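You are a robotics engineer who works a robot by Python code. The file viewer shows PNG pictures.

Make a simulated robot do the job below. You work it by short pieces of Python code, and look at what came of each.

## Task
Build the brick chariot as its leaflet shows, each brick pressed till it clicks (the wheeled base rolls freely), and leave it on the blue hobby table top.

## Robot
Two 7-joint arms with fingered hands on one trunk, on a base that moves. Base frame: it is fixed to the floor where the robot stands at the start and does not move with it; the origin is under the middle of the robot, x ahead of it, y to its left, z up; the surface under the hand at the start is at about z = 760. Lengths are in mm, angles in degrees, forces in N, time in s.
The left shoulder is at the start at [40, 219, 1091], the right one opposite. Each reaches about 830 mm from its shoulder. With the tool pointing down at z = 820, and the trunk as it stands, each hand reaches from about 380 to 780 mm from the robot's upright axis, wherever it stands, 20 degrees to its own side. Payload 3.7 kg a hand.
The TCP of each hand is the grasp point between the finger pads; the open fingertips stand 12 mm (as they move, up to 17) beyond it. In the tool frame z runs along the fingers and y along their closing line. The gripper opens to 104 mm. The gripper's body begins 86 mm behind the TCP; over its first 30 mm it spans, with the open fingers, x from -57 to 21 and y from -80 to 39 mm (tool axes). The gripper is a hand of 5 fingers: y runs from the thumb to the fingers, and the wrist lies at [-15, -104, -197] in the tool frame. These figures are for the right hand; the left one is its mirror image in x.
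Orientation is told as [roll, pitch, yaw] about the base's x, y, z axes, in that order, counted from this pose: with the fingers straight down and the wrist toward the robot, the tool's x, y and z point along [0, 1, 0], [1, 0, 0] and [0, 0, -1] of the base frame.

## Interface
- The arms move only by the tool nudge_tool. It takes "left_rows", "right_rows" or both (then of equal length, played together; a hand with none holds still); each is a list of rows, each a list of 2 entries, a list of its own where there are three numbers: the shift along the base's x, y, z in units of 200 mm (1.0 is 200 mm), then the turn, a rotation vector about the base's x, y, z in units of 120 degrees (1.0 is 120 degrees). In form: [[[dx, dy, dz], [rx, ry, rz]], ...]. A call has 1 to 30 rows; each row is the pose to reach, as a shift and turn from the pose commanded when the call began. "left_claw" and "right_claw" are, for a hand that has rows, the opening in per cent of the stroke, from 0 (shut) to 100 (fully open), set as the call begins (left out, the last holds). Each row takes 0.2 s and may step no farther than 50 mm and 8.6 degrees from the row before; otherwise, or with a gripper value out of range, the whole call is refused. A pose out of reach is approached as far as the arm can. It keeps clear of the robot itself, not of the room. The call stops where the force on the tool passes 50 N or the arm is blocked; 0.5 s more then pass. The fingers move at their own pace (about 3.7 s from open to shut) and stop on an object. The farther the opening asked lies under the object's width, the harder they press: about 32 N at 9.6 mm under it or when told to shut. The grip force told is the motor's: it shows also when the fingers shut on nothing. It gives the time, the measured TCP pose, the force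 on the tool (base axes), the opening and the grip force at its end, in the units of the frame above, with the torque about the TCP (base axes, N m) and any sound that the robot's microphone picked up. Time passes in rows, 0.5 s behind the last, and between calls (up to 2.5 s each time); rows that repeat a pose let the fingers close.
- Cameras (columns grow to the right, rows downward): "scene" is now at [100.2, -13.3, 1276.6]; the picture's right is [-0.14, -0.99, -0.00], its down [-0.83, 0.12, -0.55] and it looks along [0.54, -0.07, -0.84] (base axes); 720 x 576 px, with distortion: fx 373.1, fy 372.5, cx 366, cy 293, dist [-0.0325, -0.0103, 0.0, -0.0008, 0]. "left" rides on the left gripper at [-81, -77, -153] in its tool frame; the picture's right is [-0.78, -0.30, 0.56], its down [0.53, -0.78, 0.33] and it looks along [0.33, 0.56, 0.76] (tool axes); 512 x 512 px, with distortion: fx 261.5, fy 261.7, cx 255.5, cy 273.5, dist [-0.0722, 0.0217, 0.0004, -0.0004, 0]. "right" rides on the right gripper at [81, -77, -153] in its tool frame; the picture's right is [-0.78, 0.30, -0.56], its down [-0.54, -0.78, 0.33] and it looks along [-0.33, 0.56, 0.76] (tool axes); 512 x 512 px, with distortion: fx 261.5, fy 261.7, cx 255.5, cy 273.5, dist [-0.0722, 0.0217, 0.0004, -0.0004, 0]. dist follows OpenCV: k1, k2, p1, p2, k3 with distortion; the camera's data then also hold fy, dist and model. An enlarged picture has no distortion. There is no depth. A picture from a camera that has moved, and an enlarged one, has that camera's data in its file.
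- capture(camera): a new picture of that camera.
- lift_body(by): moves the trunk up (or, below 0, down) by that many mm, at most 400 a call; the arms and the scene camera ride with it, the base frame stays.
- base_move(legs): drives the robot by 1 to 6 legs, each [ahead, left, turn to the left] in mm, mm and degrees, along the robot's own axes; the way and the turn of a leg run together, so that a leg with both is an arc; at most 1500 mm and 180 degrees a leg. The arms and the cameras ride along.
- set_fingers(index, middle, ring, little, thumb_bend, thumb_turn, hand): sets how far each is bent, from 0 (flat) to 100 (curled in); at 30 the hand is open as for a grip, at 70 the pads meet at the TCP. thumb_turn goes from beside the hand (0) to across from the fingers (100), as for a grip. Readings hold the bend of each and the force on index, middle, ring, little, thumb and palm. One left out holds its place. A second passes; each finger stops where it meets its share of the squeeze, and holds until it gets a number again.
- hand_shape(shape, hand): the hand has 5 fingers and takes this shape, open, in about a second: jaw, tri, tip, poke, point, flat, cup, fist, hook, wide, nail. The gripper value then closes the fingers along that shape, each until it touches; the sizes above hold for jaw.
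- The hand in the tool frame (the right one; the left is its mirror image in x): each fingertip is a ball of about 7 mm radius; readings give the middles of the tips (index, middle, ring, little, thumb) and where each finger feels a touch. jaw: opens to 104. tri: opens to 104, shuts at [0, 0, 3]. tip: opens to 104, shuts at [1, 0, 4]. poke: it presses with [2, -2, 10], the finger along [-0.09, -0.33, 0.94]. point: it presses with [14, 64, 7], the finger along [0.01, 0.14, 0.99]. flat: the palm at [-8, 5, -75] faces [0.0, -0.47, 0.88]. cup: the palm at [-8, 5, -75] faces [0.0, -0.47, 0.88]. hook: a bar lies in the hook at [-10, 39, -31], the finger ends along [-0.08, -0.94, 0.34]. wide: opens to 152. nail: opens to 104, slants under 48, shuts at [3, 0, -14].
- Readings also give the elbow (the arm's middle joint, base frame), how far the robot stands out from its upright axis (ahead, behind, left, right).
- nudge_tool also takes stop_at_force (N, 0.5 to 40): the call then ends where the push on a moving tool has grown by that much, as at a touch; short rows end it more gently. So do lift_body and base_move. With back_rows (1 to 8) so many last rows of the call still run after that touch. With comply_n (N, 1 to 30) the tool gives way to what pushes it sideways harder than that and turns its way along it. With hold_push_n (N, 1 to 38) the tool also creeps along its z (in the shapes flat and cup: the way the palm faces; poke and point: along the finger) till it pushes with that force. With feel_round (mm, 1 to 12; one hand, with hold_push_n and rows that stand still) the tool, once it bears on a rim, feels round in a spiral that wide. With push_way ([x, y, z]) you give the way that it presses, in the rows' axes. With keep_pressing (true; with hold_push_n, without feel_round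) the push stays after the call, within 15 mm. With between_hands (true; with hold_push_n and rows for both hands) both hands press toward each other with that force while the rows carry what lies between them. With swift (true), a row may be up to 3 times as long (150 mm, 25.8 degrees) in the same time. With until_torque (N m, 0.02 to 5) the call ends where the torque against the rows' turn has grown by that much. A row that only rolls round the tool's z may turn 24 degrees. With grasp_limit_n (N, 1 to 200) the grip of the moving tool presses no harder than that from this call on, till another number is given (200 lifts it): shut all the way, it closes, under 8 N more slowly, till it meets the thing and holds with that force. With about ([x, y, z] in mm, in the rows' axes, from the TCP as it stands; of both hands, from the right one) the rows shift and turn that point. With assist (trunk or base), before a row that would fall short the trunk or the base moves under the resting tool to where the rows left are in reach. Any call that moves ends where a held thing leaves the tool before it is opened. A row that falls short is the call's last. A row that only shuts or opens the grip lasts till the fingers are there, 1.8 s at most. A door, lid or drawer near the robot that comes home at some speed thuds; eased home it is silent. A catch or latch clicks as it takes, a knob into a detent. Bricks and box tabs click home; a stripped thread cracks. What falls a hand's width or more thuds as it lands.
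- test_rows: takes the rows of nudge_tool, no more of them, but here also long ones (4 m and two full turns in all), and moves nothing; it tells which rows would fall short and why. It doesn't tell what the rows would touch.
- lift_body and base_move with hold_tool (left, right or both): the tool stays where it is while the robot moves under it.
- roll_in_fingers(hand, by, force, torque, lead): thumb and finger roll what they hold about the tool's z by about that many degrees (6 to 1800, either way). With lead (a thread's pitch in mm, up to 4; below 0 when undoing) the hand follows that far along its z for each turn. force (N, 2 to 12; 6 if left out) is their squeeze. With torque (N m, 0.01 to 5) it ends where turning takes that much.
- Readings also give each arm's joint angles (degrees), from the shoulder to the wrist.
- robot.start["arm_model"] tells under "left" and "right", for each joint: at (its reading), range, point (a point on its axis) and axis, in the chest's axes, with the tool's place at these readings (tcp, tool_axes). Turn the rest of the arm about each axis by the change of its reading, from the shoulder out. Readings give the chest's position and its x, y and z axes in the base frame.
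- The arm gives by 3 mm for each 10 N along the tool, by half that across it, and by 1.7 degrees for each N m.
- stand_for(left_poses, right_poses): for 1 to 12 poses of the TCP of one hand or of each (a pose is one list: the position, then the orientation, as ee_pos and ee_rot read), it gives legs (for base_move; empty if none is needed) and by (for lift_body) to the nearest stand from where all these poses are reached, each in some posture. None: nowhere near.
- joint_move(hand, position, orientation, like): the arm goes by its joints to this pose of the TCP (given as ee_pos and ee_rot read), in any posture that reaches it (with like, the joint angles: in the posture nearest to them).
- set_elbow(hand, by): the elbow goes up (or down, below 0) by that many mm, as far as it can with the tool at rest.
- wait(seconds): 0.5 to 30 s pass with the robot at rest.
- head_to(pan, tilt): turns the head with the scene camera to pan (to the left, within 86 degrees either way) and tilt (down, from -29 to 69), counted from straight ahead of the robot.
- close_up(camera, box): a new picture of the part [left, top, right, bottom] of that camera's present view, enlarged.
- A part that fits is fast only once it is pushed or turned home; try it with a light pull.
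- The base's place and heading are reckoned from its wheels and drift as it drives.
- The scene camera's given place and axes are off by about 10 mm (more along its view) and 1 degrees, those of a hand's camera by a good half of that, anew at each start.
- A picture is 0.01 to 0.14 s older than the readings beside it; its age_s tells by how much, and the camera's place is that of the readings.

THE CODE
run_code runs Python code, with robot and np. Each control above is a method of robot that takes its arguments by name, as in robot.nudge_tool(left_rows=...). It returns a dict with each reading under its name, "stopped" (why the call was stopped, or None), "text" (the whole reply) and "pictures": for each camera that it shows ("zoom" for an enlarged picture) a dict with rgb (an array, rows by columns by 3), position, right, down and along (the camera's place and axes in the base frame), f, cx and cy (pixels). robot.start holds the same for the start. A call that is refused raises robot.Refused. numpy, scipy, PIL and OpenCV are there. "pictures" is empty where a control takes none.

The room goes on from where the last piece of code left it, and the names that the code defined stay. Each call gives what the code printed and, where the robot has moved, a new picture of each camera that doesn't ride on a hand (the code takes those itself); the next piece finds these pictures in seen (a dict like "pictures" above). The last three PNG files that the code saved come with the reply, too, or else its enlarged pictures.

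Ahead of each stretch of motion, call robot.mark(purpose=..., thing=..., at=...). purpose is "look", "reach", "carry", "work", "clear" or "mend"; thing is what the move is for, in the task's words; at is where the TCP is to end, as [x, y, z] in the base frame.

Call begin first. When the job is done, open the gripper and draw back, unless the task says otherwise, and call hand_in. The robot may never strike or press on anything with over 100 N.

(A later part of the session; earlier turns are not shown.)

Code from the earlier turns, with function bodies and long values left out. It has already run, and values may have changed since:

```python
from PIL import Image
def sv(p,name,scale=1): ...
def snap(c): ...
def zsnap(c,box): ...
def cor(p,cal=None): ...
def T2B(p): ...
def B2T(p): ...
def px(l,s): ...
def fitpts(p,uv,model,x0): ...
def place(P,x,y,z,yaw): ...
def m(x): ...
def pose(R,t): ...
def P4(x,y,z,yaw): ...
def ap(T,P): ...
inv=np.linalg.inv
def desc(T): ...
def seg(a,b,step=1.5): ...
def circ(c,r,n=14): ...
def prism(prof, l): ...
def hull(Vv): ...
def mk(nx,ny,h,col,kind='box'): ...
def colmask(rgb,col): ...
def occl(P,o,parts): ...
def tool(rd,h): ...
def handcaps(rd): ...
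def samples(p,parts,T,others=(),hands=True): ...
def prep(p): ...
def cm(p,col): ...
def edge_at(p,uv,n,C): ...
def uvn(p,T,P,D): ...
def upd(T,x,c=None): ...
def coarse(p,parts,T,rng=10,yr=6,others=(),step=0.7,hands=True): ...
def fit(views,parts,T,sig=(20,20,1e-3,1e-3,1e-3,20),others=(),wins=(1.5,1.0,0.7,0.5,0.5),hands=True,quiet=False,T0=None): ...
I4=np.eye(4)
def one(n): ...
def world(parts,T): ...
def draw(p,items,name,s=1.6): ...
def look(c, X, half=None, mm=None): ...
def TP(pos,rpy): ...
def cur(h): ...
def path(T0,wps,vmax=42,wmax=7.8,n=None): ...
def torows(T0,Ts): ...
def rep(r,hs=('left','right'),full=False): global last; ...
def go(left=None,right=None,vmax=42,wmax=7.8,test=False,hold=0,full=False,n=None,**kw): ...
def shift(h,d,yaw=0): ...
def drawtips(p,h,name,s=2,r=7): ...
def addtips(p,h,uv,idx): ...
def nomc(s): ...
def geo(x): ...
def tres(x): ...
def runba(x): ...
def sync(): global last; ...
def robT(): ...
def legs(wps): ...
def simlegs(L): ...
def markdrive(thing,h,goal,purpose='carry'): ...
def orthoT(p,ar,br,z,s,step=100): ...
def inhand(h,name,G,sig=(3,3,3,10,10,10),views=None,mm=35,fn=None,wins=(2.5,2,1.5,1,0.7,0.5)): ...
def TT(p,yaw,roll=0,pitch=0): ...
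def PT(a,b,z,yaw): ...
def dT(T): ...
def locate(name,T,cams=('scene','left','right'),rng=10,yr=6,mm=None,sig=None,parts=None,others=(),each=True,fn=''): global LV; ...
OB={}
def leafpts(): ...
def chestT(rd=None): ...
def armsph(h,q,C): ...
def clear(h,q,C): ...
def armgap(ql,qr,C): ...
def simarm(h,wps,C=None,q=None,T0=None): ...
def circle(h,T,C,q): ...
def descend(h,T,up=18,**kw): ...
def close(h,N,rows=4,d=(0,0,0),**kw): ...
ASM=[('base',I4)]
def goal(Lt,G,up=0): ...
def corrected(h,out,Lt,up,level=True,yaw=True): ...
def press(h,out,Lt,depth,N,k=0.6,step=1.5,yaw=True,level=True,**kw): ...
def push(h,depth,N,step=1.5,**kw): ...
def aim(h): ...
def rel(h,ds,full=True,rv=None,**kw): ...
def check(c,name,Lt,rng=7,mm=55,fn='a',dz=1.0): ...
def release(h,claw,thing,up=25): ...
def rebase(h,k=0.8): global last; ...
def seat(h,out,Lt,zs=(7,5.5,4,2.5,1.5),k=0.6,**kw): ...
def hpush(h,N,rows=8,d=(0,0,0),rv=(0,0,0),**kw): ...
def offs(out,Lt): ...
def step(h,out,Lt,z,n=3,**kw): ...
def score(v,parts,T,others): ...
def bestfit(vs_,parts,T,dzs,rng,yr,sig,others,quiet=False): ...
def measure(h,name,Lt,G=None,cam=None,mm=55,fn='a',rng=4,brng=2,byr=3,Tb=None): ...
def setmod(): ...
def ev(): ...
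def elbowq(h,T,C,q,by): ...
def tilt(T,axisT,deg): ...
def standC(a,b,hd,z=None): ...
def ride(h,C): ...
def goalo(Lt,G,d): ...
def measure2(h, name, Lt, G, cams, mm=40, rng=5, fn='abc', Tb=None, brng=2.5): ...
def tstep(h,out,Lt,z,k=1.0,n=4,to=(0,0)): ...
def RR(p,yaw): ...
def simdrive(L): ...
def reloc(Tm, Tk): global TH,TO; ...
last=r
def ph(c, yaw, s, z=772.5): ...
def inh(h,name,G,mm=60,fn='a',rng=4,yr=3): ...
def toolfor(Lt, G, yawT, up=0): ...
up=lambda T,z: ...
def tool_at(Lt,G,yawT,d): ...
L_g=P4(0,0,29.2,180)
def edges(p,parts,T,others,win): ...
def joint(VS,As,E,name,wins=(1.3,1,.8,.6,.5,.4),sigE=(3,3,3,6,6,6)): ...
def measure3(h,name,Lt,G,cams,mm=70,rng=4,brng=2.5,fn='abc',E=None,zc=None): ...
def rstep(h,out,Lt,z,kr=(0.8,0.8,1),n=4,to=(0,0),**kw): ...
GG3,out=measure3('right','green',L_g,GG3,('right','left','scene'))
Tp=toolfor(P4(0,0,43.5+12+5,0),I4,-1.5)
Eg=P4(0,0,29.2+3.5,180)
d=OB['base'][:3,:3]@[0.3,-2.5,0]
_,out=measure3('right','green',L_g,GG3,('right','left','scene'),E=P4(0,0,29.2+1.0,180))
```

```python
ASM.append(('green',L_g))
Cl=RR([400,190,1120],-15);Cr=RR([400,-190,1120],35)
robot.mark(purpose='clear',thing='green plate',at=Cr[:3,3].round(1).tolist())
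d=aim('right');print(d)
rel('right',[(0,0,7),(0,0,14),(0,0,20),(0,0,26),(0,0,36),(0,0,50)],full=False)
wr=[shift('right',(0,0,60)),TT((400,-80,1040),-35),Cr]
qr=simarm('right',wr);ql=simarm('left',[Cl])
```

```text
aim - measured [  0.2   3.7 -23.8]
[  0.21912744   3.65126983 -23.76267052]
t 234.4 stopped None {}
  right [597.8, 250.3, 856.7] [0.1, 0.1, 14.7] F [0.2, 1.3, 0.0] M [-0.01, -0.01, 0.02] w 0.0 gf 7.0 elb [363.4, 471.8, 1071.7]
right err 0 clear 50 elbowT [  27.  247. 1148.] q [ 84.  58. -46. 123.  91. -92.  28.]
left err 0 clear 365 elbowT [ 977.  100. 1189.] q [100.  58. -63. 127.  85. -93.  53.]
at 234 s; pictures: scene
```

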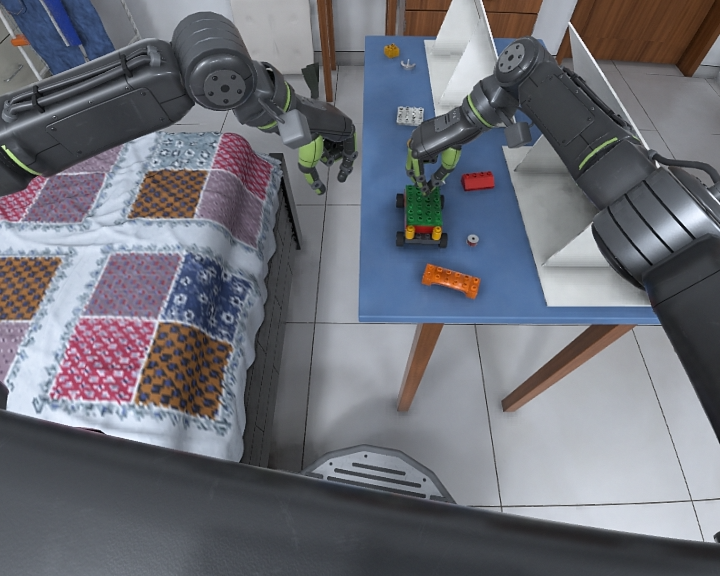

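```python
Cl=RR([410,190,1120],-20)
r=go(left=[Cl],right=wr,left_claw=52,right_claw=52);sync()
Tb=locate('base',OB['base'],cams=('scene',),rng=6,yr=1.5,mm=100,parts=ASM,fn='a');OB['base']=Tb
for st in [(-420,-705,0),(-420,-780,8),(-400,-830,15)]:
    C=standC(*st);print(st)
    ql=simarm('left',[TT((70,-534,900),24.9),TT((80,-534,780),24.9)],C,T0=ride('left',C))
    qr=simarm('right',[TT((95,-875,900),20.6),TT((103,-875,780),20.6)],C,T0=ride('right',C));print(armgap(ql,qr,C))
    simdrive(legs([(80,380,-90),(-380,-80,0),st]))
```

```text
t 238.0 stopped None {}
  left [768.2, 465.0, 1120.3] [0.3, 0.3, -102.4] F [0.8, -0.2, 0.3] M [0.0, 0.01, -0.01] w 52.8 gf 0.0 elb [1031.3, 695.8, 1187.4]
  right [390.6, 425.2, 1120.6] [0.0, -0.2, -47.2] F [-0.6, 0.1, 0.0] M [0.04, -0.02, 0.0] w 54.1 gf 0.0 elb [76.9, 561.4, 1143.0]
green [598.79, 253.29, 780.8, -0.0, 0.0, -75.03] inl 1225/1472 med 0.33 sd [0.02, 0.03, 0.0, 0.0, 0.0, 0.03]
   in T [435.81, -197.52, 780.8, -0.0, 0.0, -91.51]
(-420, -705, 0)
left err 0 clear 27 elbowT [-142. -305. 1043.] q [ 66.  38. -92. 104.  30. -83. 100.]
right err 0 clear 25 elbowT [ -196. -1132.  1001.] q [ 49.  45. -66.  98.  42. -55.  35.]
128.25976015356147
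legs [[47.9, -452.8, 8.9], [-0.0, -722.6, 90.0], [-40.0, -625.0, 0.0]] min to table legs [410. 496. 451. 955.] to top 347.0 a -420.0 523.0 b -705.0 396.0
arms clear 87 extent [ -453. -1182.] [959. 463.]
(-420, -780, 8)
left err 0 clear 27 elbowT [-203. -343. 1042.] q [ 66.  38. -90.  99.  31. -74.  88.]
right err 0 clear 25 elbowT [ -142. -1175.  1001.] q [ 49.  45. -69. 104.  34. -61.  49.]
128.25999715288708
legs [[47.9, -452.8, 8.9], [-0.0, -722.6, 90.0], [-88.8, -696.1, 8.0]] min to table legs [410. 471. 451. 943.] to top 347.0 a -420.0 523.0 b -780.0 396.0
arms clear 87 extent [ -453. -1221.] [959. 463.]
(-400, -830, 15)
left err 0 clear 27 elbowT [-234. -373. 1040.] q [ 65.  38. -89.  96.  32. -69.  81.]
right err 0 clear 25 elbowT [  -85. -1202.  1003.] q [ 47.  48. -71. 112.  28. -67.  61.]
128.25997631428154
legs [[47.9, -452.8, 8.9], [-0.0, -722.6, 90.0], [-118.1, -743.1, 15.0]] min to table legs [410. 441. 451. 918.] to top 347.0 a -415.0 523.0 b -830.0 396.0
arms clear 87 extent [ -453. -1233.] [959. 463.]
at 238 s; pictures: scene, a.png
```

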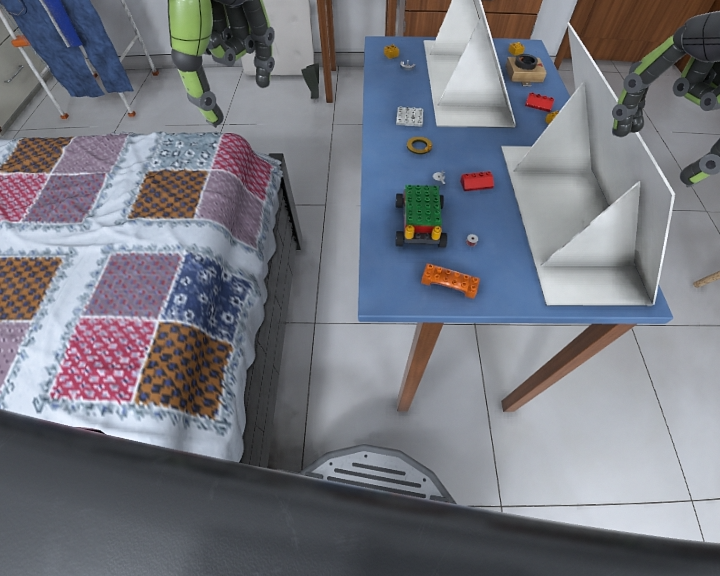

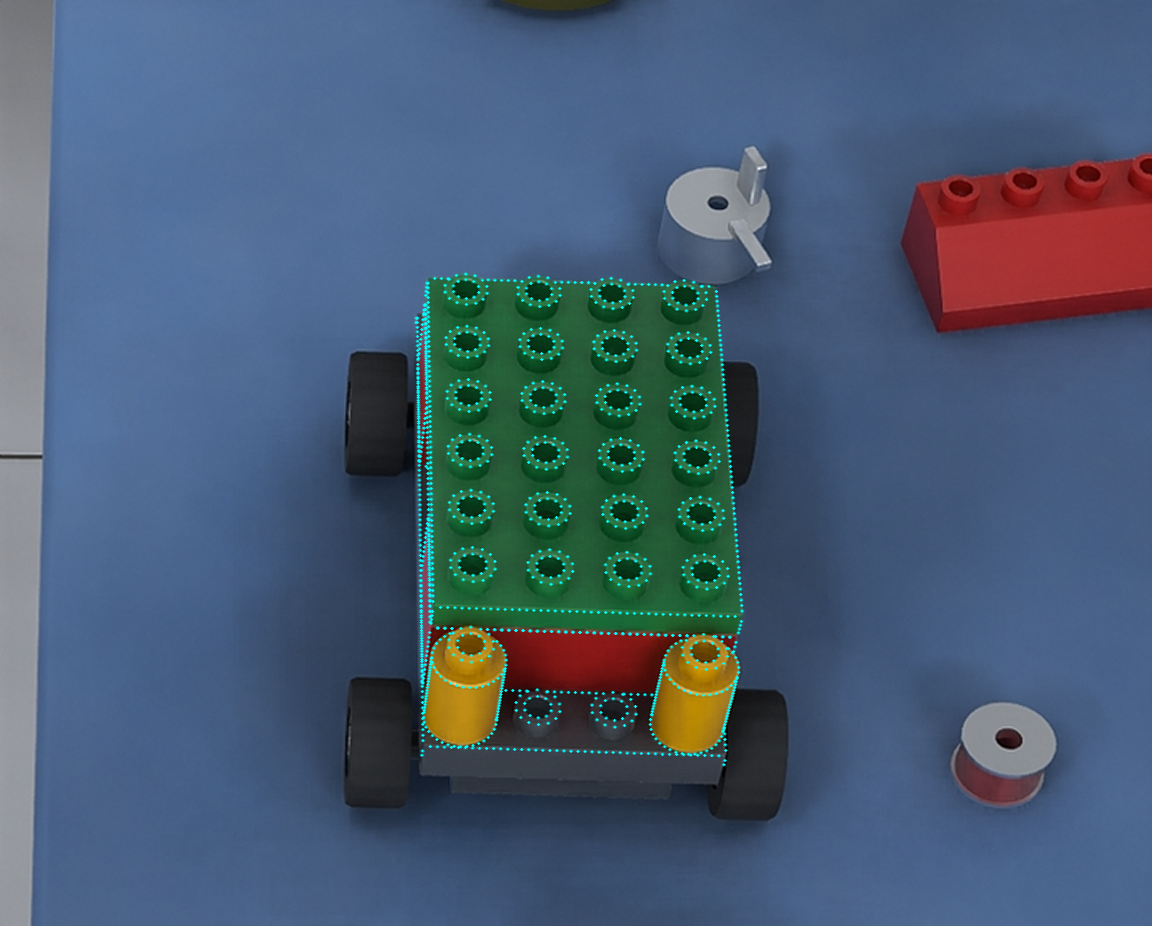

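```python
am=robot.start['arm_model']
for h in('left','right'): print(h,[j['range'] for j in am[h]['joints']] if 'joints' in am[h] else am[h].keys())
for st in [(-420,-860,15),(-410,-880,20),(-430,-880,15),(-430,-840,10)]:
    C=standC(*st);print(st)
    ql=simarm('left',[TT((60,-545,900),24.9),TT((80,-534,780),24.9)],C,T0=ride('left',C))
    qr=simarm('right',[TT((85,-875,900),20.6),TT((103,-875,780),20.6)],C,T0=ride('right',C))
```

```text
left dict_keys(['at', 'range', 'point', 'axis', 'slides', 'tcp', 'tool_axes'])
right dict_keys(['at', 'range', 'point', 'axis', 'slides', 'tcp', 'tool_axes'])
(-420, -860, 15)
left err 0 clear 30 elbowT [-256. -401. 1043.] q [ 66.  38. -87.  90.  34. -65.  76.]
right err 0 clear 25 elbowT [  -87. -1202.   999.] q [ 51.  42. -72. 105.  29. -67.  61.]
(-410, -880, 20)
left err 0 clear 30 elbowT [-269. -421. 1040.] q [ 66.  34. -87.  87.  35. -62.  71.]
right err 0 clear 25 elbowT [  -56. -1211.  1002.] q [ 49.  46. -72. 110.  26. -70.  67.]
(-430, -880, 15)
left err 0 clear 30 elbowT [-267. -419. 1044.] q [ 66.  39. -86.  87.  36. -62.  72.]
right err 0 clear 25 elbowT [  -87. -1202.   997.] q [ 52.  38. -73. 101.  29. -67.  60.]
(-430, -840, 10)
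left err 0 clear 30 elbowT [-241. -383. 1046.] q [ 65.  42. -87.  93.  33. -67.  80.]
right err 0 clear 25 elbowT [ -117. -1190.   996.] q [ 52.  38. -72. 100.  31. -64.  54.]
at 238 s; pictures: none, as the robot has not moved
```

```python
print(am['left']['range'],am['right']['range'])
st=(-425,-870,15);L=legs([(80,385,-90),(-390,-80,0),st]);simdrive(L)
markdrive('two yellow 2x2 bricks','left',st,'reach')
r=rep(robot.base_move(legs=L));sync();print(robT())
p=snap('scene');sv(p,'c.png',1.5)
orthoT(cor(p),(-30,330),(-990,-400),760,2).save('a.png') if hasattr(orthoT(cor(p),(-30,330),(-990,-400),760,2),'save') else Image.fromarray(orthoT(cor(p),(-30,330),(-990,-400),760,2)).save('a.png')
```

```text
[[-66.0, 170.0], [-23.0, 147.0], [-147.0, 147.0], [2.0, 144.0], [-164.0, 164.0], [-115.0, 115.0], [-172.0, 172.0]] [[-66.0, 170.0], [-23.0, 147.0], [-147.0, 147.0], [2.0, 144.0], [-164.0, 164.0], [-115.0, 115.0], [-172.0, 172.0]]
legs [[42.9, -453.2, 8.9], [-3.9, -734.3, 90.0], [-138.2, -780.9, 15.0]] min to table legs [418. 461. 451. 940.] to top 354.0 a -436.0 523.0 b -870.0 398.0
arms clear 87 extent [ -456. -1273.] [959. 466.]
t 248.7 stopped None {'cut short': 'leg 2'}
  left [233.7, -251.2, 1121.0] [0.4, 0.3, 13.3] F [-0.5, -0.5, 0.3] M [0.03, 0.02, 0.03] w 52.8 gf 0.0 elb [-88.2, -111.1, 1187.6]
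  right [435.9, -571.8, 1120.8] [0.0, -0.2, 68.7] F [-0.6, -0.1, -0.4] M [-0.01, 0.0, 0.04] w 54.1 gf 0.1 elb [449.5, -908.9, 1145.5]
[-389.33949753 -875.27266921   16.82      ]
at 249 s; pictures: scene, c.png, a.png
```

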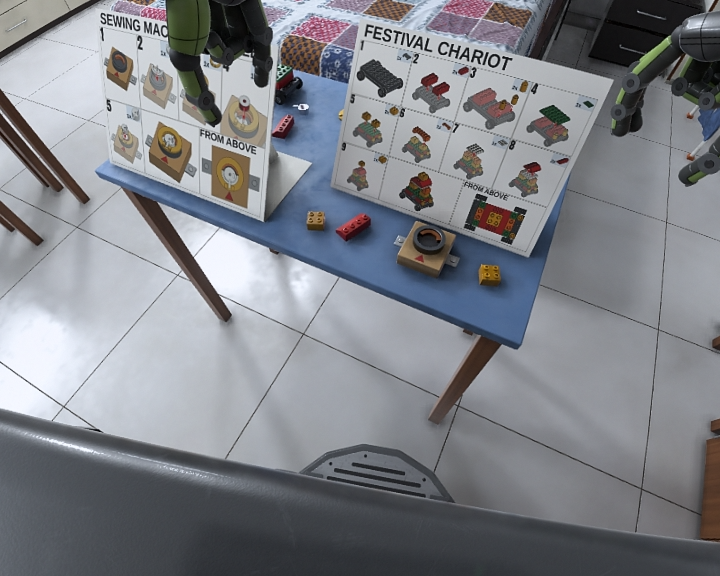

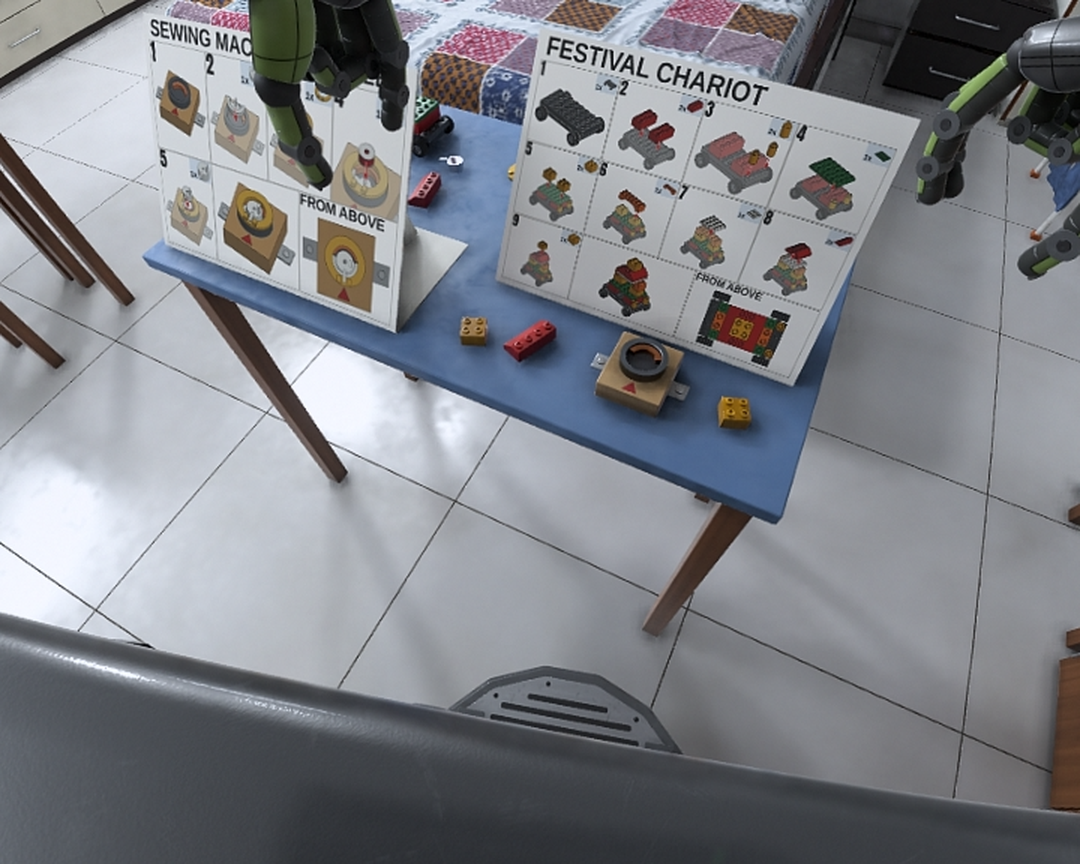

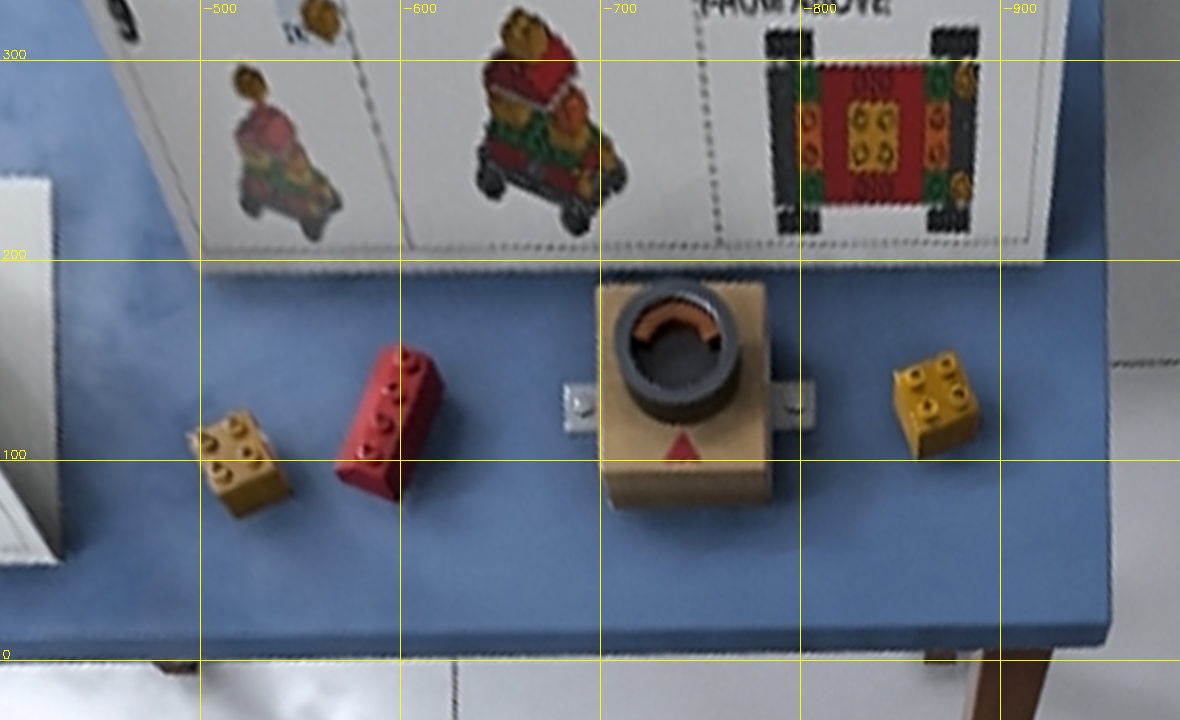

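```python
def reloc2(pairs):
    A_=np.array([k[:2,3] for m_,k in pairs]);B_=np.array([m_[:2,3] for m_,k in pairs]);a=A_-A_.mean(0);b=B_-B_.mean(0)
    th=np.degrees(np.arctan2((a[:,0]*b[:,1]-a[:,1]*b[:,0]).sum(),(a*b).sum()));reloc(P4(*B_.mean(0),760,th),P4(*A_.mean(0),760,0))
T1=locate('yellow',PT(92,-525,760,-64.3),cams=('scene',),rng=6,yr=3)
T2=locate('yellow',PT(121,-868,760,-68.5),cams=('scene',),rng=6,yr=3)
reloc2([(T1,OB['yellow1']),(T2,OB['yellow2'])]);OB['yellow1']=T1;OB['yellow2']=T2
OB['yellow1']=locate('yellow',T1,cams=('scene','left','right'),rng=0,fn='a')
OB['yellow2']=locate('yellow',T2,cams=('scene','left','right'),rng=0,fn='b')
OB['slope1']=locate('slope',OB['slope1'],cams=('scene',),rng=5,yr=3)
sv(zsnap('scene',[325,20,615,252]),'c.png',2)
```

```text
yellow [360.28, -161.63, 760.0, -0.0, -0.0, -47.98] inl 203/249 med 0.54 sd [0.09, 0.09, 0.0, 0.0, 0.0, 0.35]
   in T [89.4, -527.74, 760.0, -0.0, -0.0, -64.46]
yellow [484.65, -479.73, 760.0, -0.0, -0.0, -51.84] inl 217/254 med 0.48 sd [0.07, 0.06, 0.0, 0.0, 0.0, 0.27]
   in T [118.42, -868.05, 760.0, -0.0, -0.0, -68.32]
table frame [122.6 322.8   0. ] 17.55 robot [-404.6 -872.1   15.7]
    scene [80.48, -533.57, 760.0, -0.0, -0.0, -65.44]
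    left [80.86, -532.31, 760.0, 0.0, 0.0, -65.26]
    right [81.35, -533.1, 760.0, 0.0, -0.0, -65.89]
yellow [360.63, -160.71, 760.0, 0.0, 0.0, -47.68] inl 439/763 med 0.95 sd [0.09, 0.1, 0.0, 0.0, 0.0, 0.38]
   in T [81.1, -532.79, 760.0, 0.0, 0.0, -65.23]
    scene [103.09, -874.42, 760.0, -0.0, -0.0, -69.43]
    left [103.51, -873.24, 760.0, -0.0, -0.0, -69.36]
    right [103.34, -873.84, 760.0, -0.0, -0.0, -69.54]
yellow [484.75, -479.28, 760.0, 0.0, -0.0, -51.89] inl 504/771 med 0.78 sd [0.07, 0.06, 0.0, 0.0, 0.0, 0.29]
   in T [103.39, -873.96, 760.0, 0.0, -0.0, -69.44]
slope [402.03, -222.14, 760.0, -0.0, -0.0, -5.46] inl 262/360 med 0.60 sd [0.1, 0.07, 0.0, 0.0, 0.0, 0.21]
   in T [102.06, -603.84, 760.0, -0.0, -0.0, -23.01]
at 249 s; pictures: a.png, b.png, c.png
```

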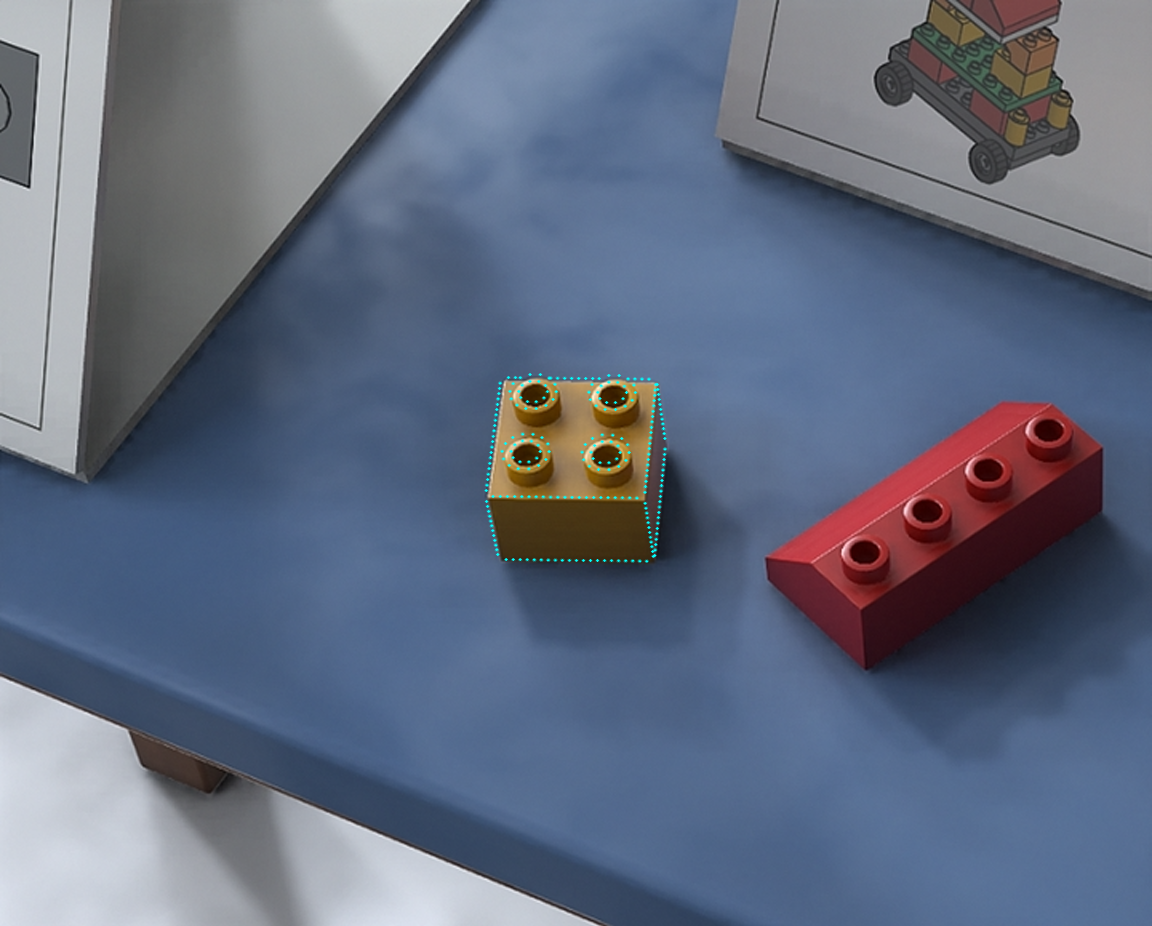

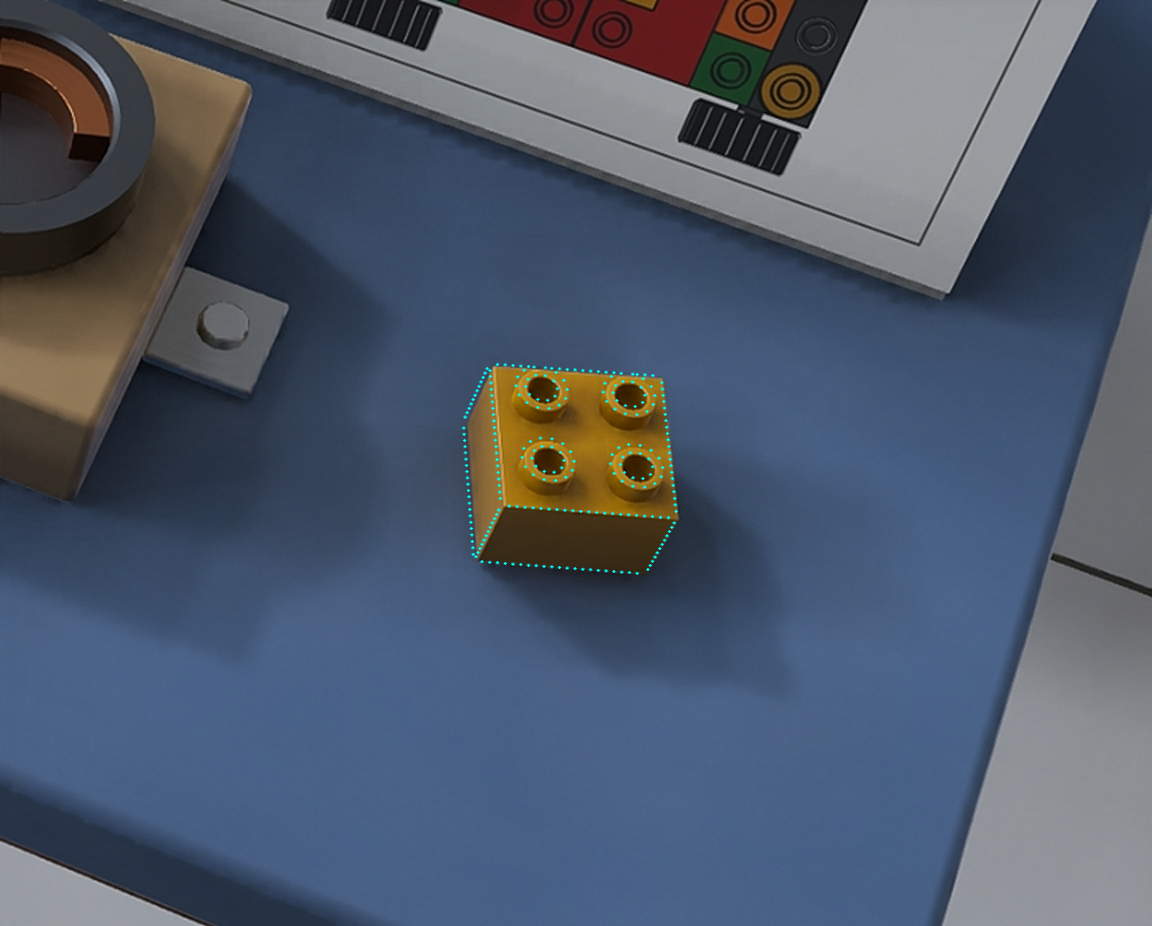

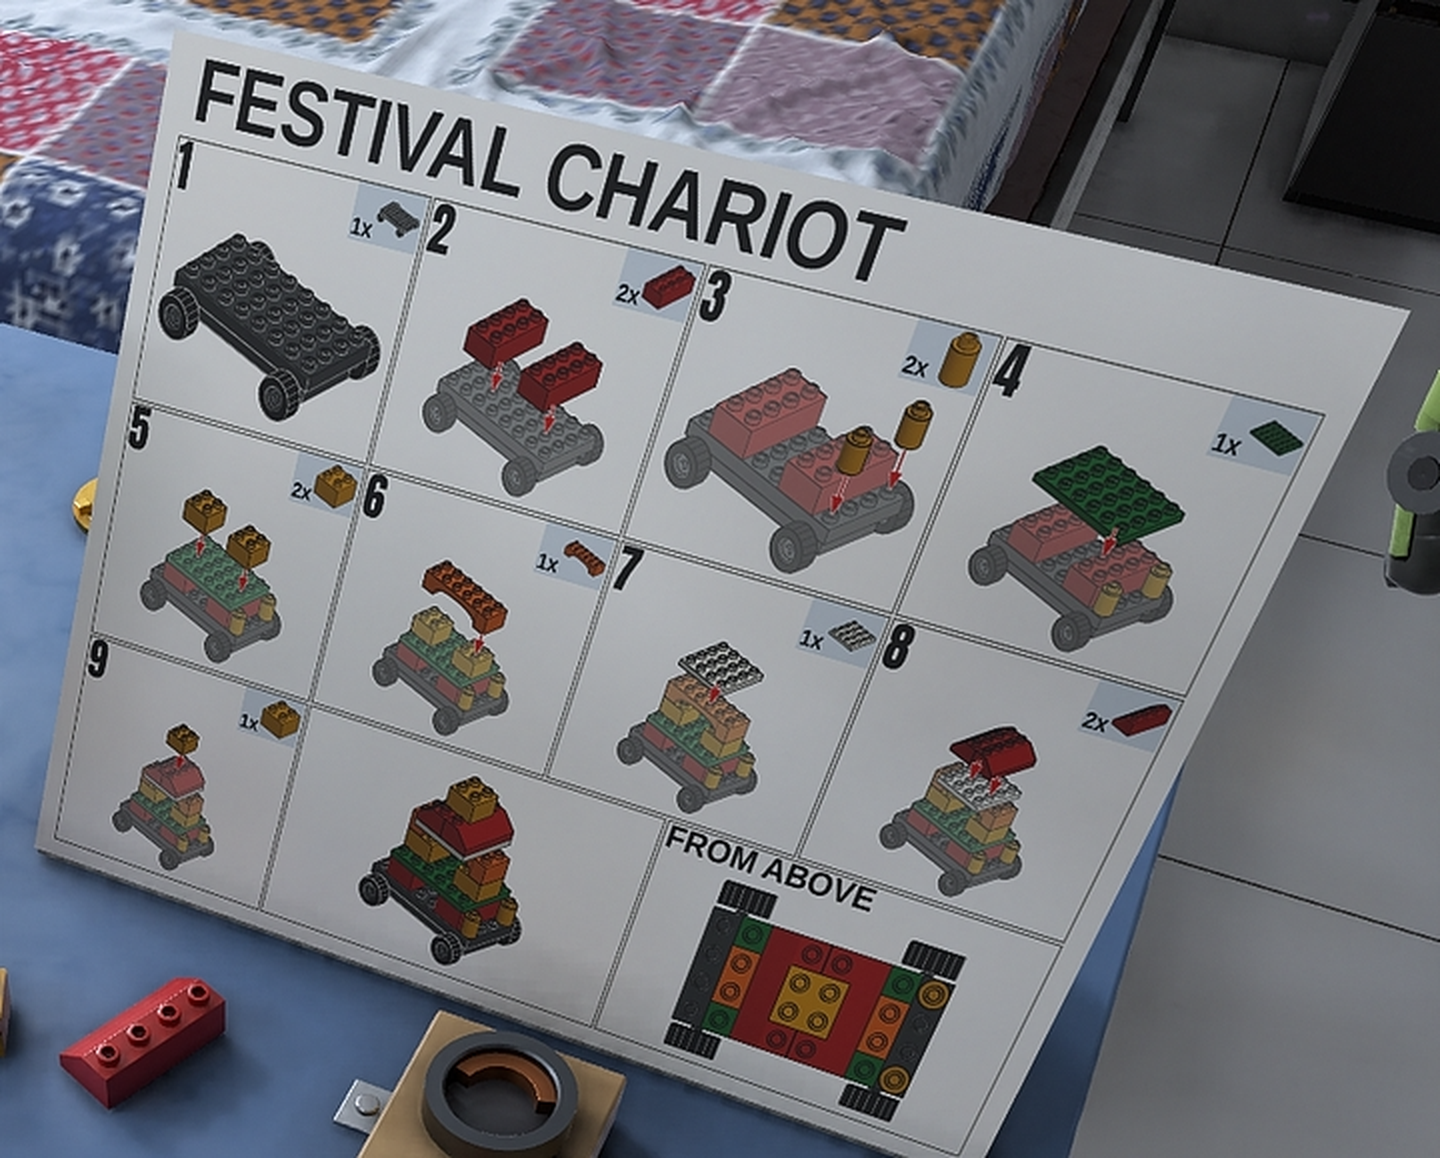

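```python
def gp(T,yaw_add,z): d=dT(T);return TT((d[0],d[1],z),d[5]+yaw_add)
Tl=gp(OB['yellow1'],90,780);Tr=gp(OB['yellow2'],90,780)
back=lambda T,d,z:pose(T[:3,:3],T[:3,3]-T[:3,1]*d+[0,0,z])
wl=[back(Tl,20,130),up(Tl,30)];wr=[back(Tr,20,130),up(Tr,30)]
simarm('left',wl+[Tl]);simarm('right',wr+[Tr])
robot.mark(purpose='reach',thing='two yellow 2x2 bricks',at=Tl[:3,3].round(1).tolist())
rep(robot.hand_shape(shape='tri',hand='left'),['left']);sync()
r=go(left=wl,right=wr,left_claw=50,right_claw=50,hold=1,full=True);sync()
OB['yellow1']=locate('yellow',OB['yellow1'],cams=('left',),rng=4,yr=3,fn='a');drawtips(LV[0],'left','a.png')
OB['yellow2']=locate('yellow',OB['yellow2'],cams=('right',),rng=4,yr=3,fn='b');drawtips(LV[0],'right','b.png')
print(desc(inv(cur('left'))@OB['yellow1']),desc(inv(cur('right'))@OB['yellow2']))
```

```text
left err 0 clear 28 elbowT [-258. -406. 1045.] q [ 65.  40. -87.  92.  34. -64.  74.]
right err 0 clear 25 elbowT [  -65. -1207.   997.] q [ 51.  42. -74. 108.  26. -70.  64.]
t 249.6 stopped None {}
  left [233.0, -247.5, 1121.0] [0.4, 0.3, 13.2] F [0.2, -0.7, -0.1] M [-0.04, -0.04, 0.03] w 95.6 gf 0.0 elb [-88.2, -111.1, 1187.6]
t 252.8 stopped None {}
  left [363.3, -162.2, 810.7] [0.1, 0.0, 42.2] F [-0.1, 0.6, -0.5] M [-0.01, -0.04, -0.02] w 51.7 gf 0.0 elb [-1.7, -138.8, 1055.4]
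    tips [[-7.9, 32.3, 4.0], [8.7, 33.7, 3.9], [25.2, -6.8, -55.2], [37.4, -8.6, -61.8], [0.0, -34.2, 2.5]] ff [0.1, 0.0, 0.0, 0.1, 0.0, 0.0] q [67.4, 41.3, -84.5, 95.3, 36.6, -67.7, 72.6]
  right [485.0, -478.8, 810.4] [-0.1, 0.0, 38.1] F [1.1, -0.4, 0.0] M [0.01, -0.01, -0.02] w 51.4 gf 0.0 elb [429.7, -846.1, 1007.2]
    tips [[9.0, 33.1, 3.8], [-8.9, 33.4, 3.3], [-25.2, -7.8, -55.0], [-35.9, -8.0, -62.2], [0.2, -34.0, 3.0]] ff [0.1, 0.0, 0.0, 0.0, 0.1, 0.0] q [53.3, 42.4, -71.9, 111.2, 29.9, -73.9, 63.6]
yellow [360.24, -162.76, 760.0, -0.0, -0.0, -48.12] inl 125/242 med 0.86 sd [0.06, 0.07, 0.0, 0.0, 0.0, 0.25]
   in T [80.11, -534.62, 760.0, -0.0, -0.0, -65.67]
yellow [485.13, -478.85, 760.0, -0.0, -0.0, -52.16] inl 126/242 med 1.03 sd [0.07, 0.07, 0.0, 0.0, 0.0, 0.27]
   in T [103.88, -873.66, 760.0, -0.0, -0.0, -69.71]
[1.31, -1.51, 49.8, 179.92, 0.07, -179.63] [-1.36, -0.45, 50.56, 179.99, -0.11, -179.8]
at 253 s; pictures: scene, a.png, b.png
```

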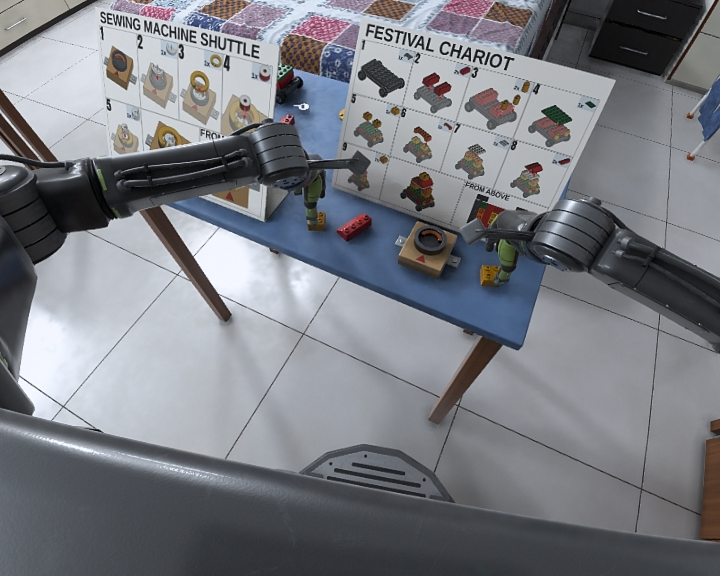

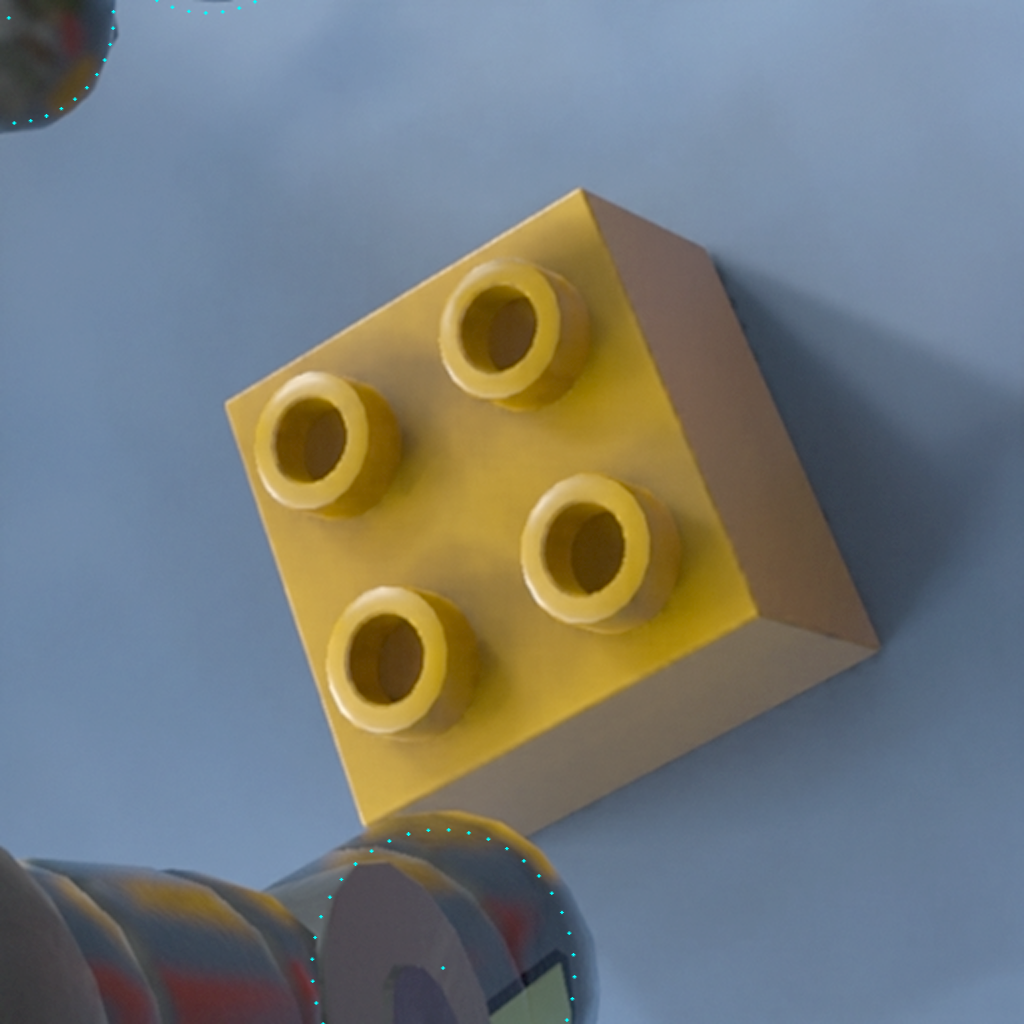

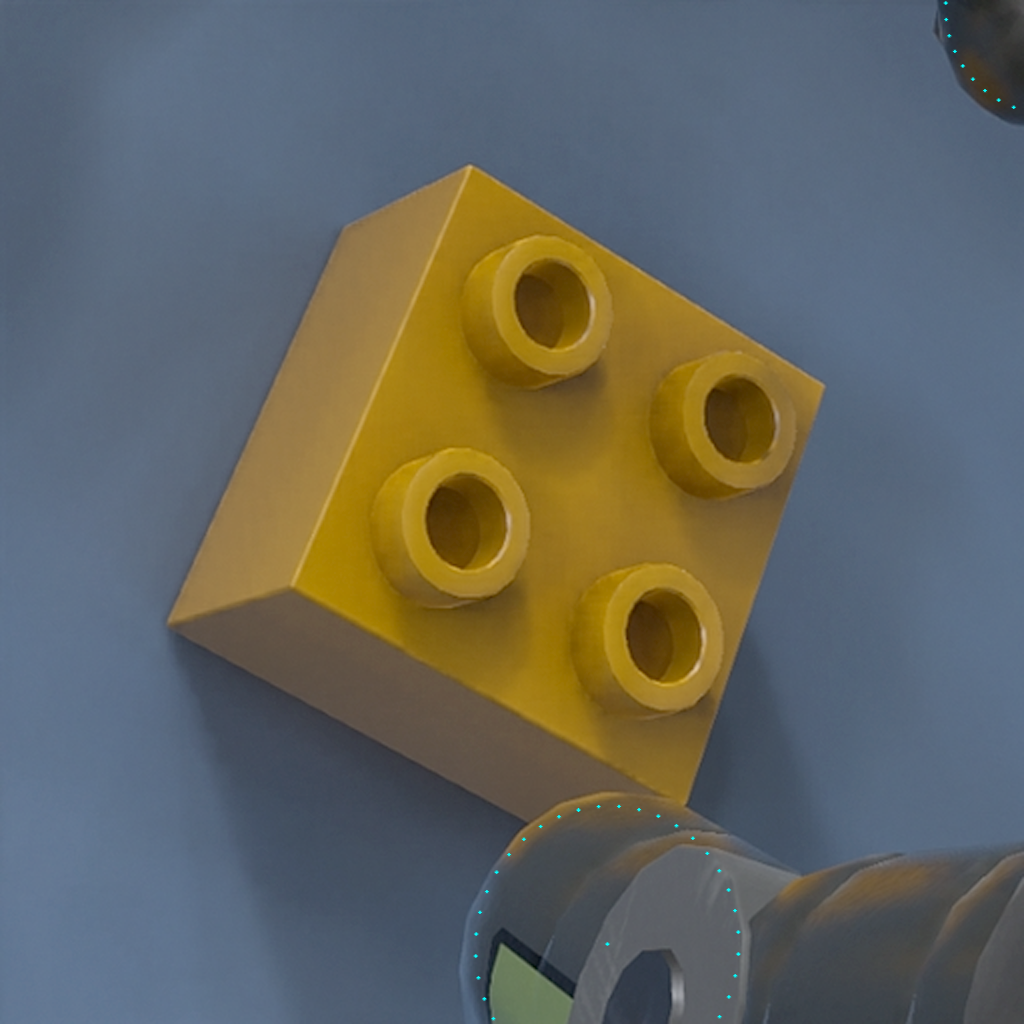

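```python
Tl=gp(OB['yellow1'],90,779.5);Tr=gp(OB['yellow2'],90,779.5)
r=go(left=Tl,right=Tr,vmax=12,left_claw=42,right_claw=42);sync()
Z=[[[0,0,0],[0,0,0]]]*4
r=rep(robot.nudge_tool(left_rows=Z,right_rows=Z,left_claw=0,right_claw=0,grasp_limit_n=16),full=True);sync()
GL=inh('left','yellow',inv(cur('left'))@OB['yellow1'],mm=45,fn='a',rng=3)
GR=inh('right','yellow',inv(cur('right'))@OB['yellow2'],mm=45,fn='b',rng=3)
```

```text
t 254.3 stopped None {}
  left [359.3, -162.9, 781.7] [0.1, 0.1, 42.2] F [0.5, -0.2, -0.8] M [-0.01, -0.02, 0.03] w 44.8 gf 0.1 elb [-2.0, -142.7, 1039.4]
  right [485.4, -481.5, 779.9] [-0.2, 0.0, 38.1] F [-0.5, -0.7, -1.1] M [0.0, 0.05, -0.02] w 42.8 gf 0.1 elb [423.2, -848.3, 996.4]
t 256.6 stopped None {'left_mean force': [0.0, 0.1, 0.17], 'right_mean force': [-0.06, -0.14, 0.22]}
  left [359.4, -162.8, 781.9] [0.1, 0.0, 42.2] F [1.2, -0.2, -0.6] M [0.02, 0.03, -0.05] w 26.9 gf 16.4 elb [-2.0, -142.7, 1039.4]
    tips [[-8.1, 19.0, 4.5], [7.3, 19.3, 2.2], [25.3, -6.3, -63.9], [38.1, -5.8, -70.1], [-0.7, -21.9, 2.5]] ff [8.2, 7.1, 0.0, 0.0, 15.3, 0.0] q [64.2, 40.4, -85.1, 93.0, 33.4, -64.9, 73.8]
  right [485.5, -481.8, 779.7] [-0.2, 0.0, 38.1] F [0.7, -1.6, -0.2] M [-0.02, -0.02, 0.0] w 26.3 gf 15.8 elb [423.2, -848.3, 996.4]
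    tips [[8.8, 19.4, 4.2], [-9.1, 20.0, 2.8], [-24.7, -6.7, -65.3], [-36.6, -7.0, -69.7], [-0.4, -21.3, 3.0]] ff [8.6, 6.4, 0.0, 0.0, 15.0, 0.1] q [50.1, 41.9, -73.0, 108.3, 26.3, -70.2, 64.1]
yellow [358.33, -160.81, 757.97, -0.06, 0.35, -50.98] inl 143/178 med 0.39 sd [0.16, 0.32, 0.38, 0.31, 0.4, 0.22]
   G [2.47, -0.31, 22.48, 179.94, -0.24, -176.82]
yellow [486.64, -480.81, 758.68, 0.1, -1.46, -50.06] inl 167/188 med 0.22 sd [0.27, 0.07, 0.31, 0.24, 0.25, 0.17]
   G [-1.32, 0.11, 21.58, 179.96, 1.35, 178.07]
at 257 s; pictures: scene, a.png, b.png
```

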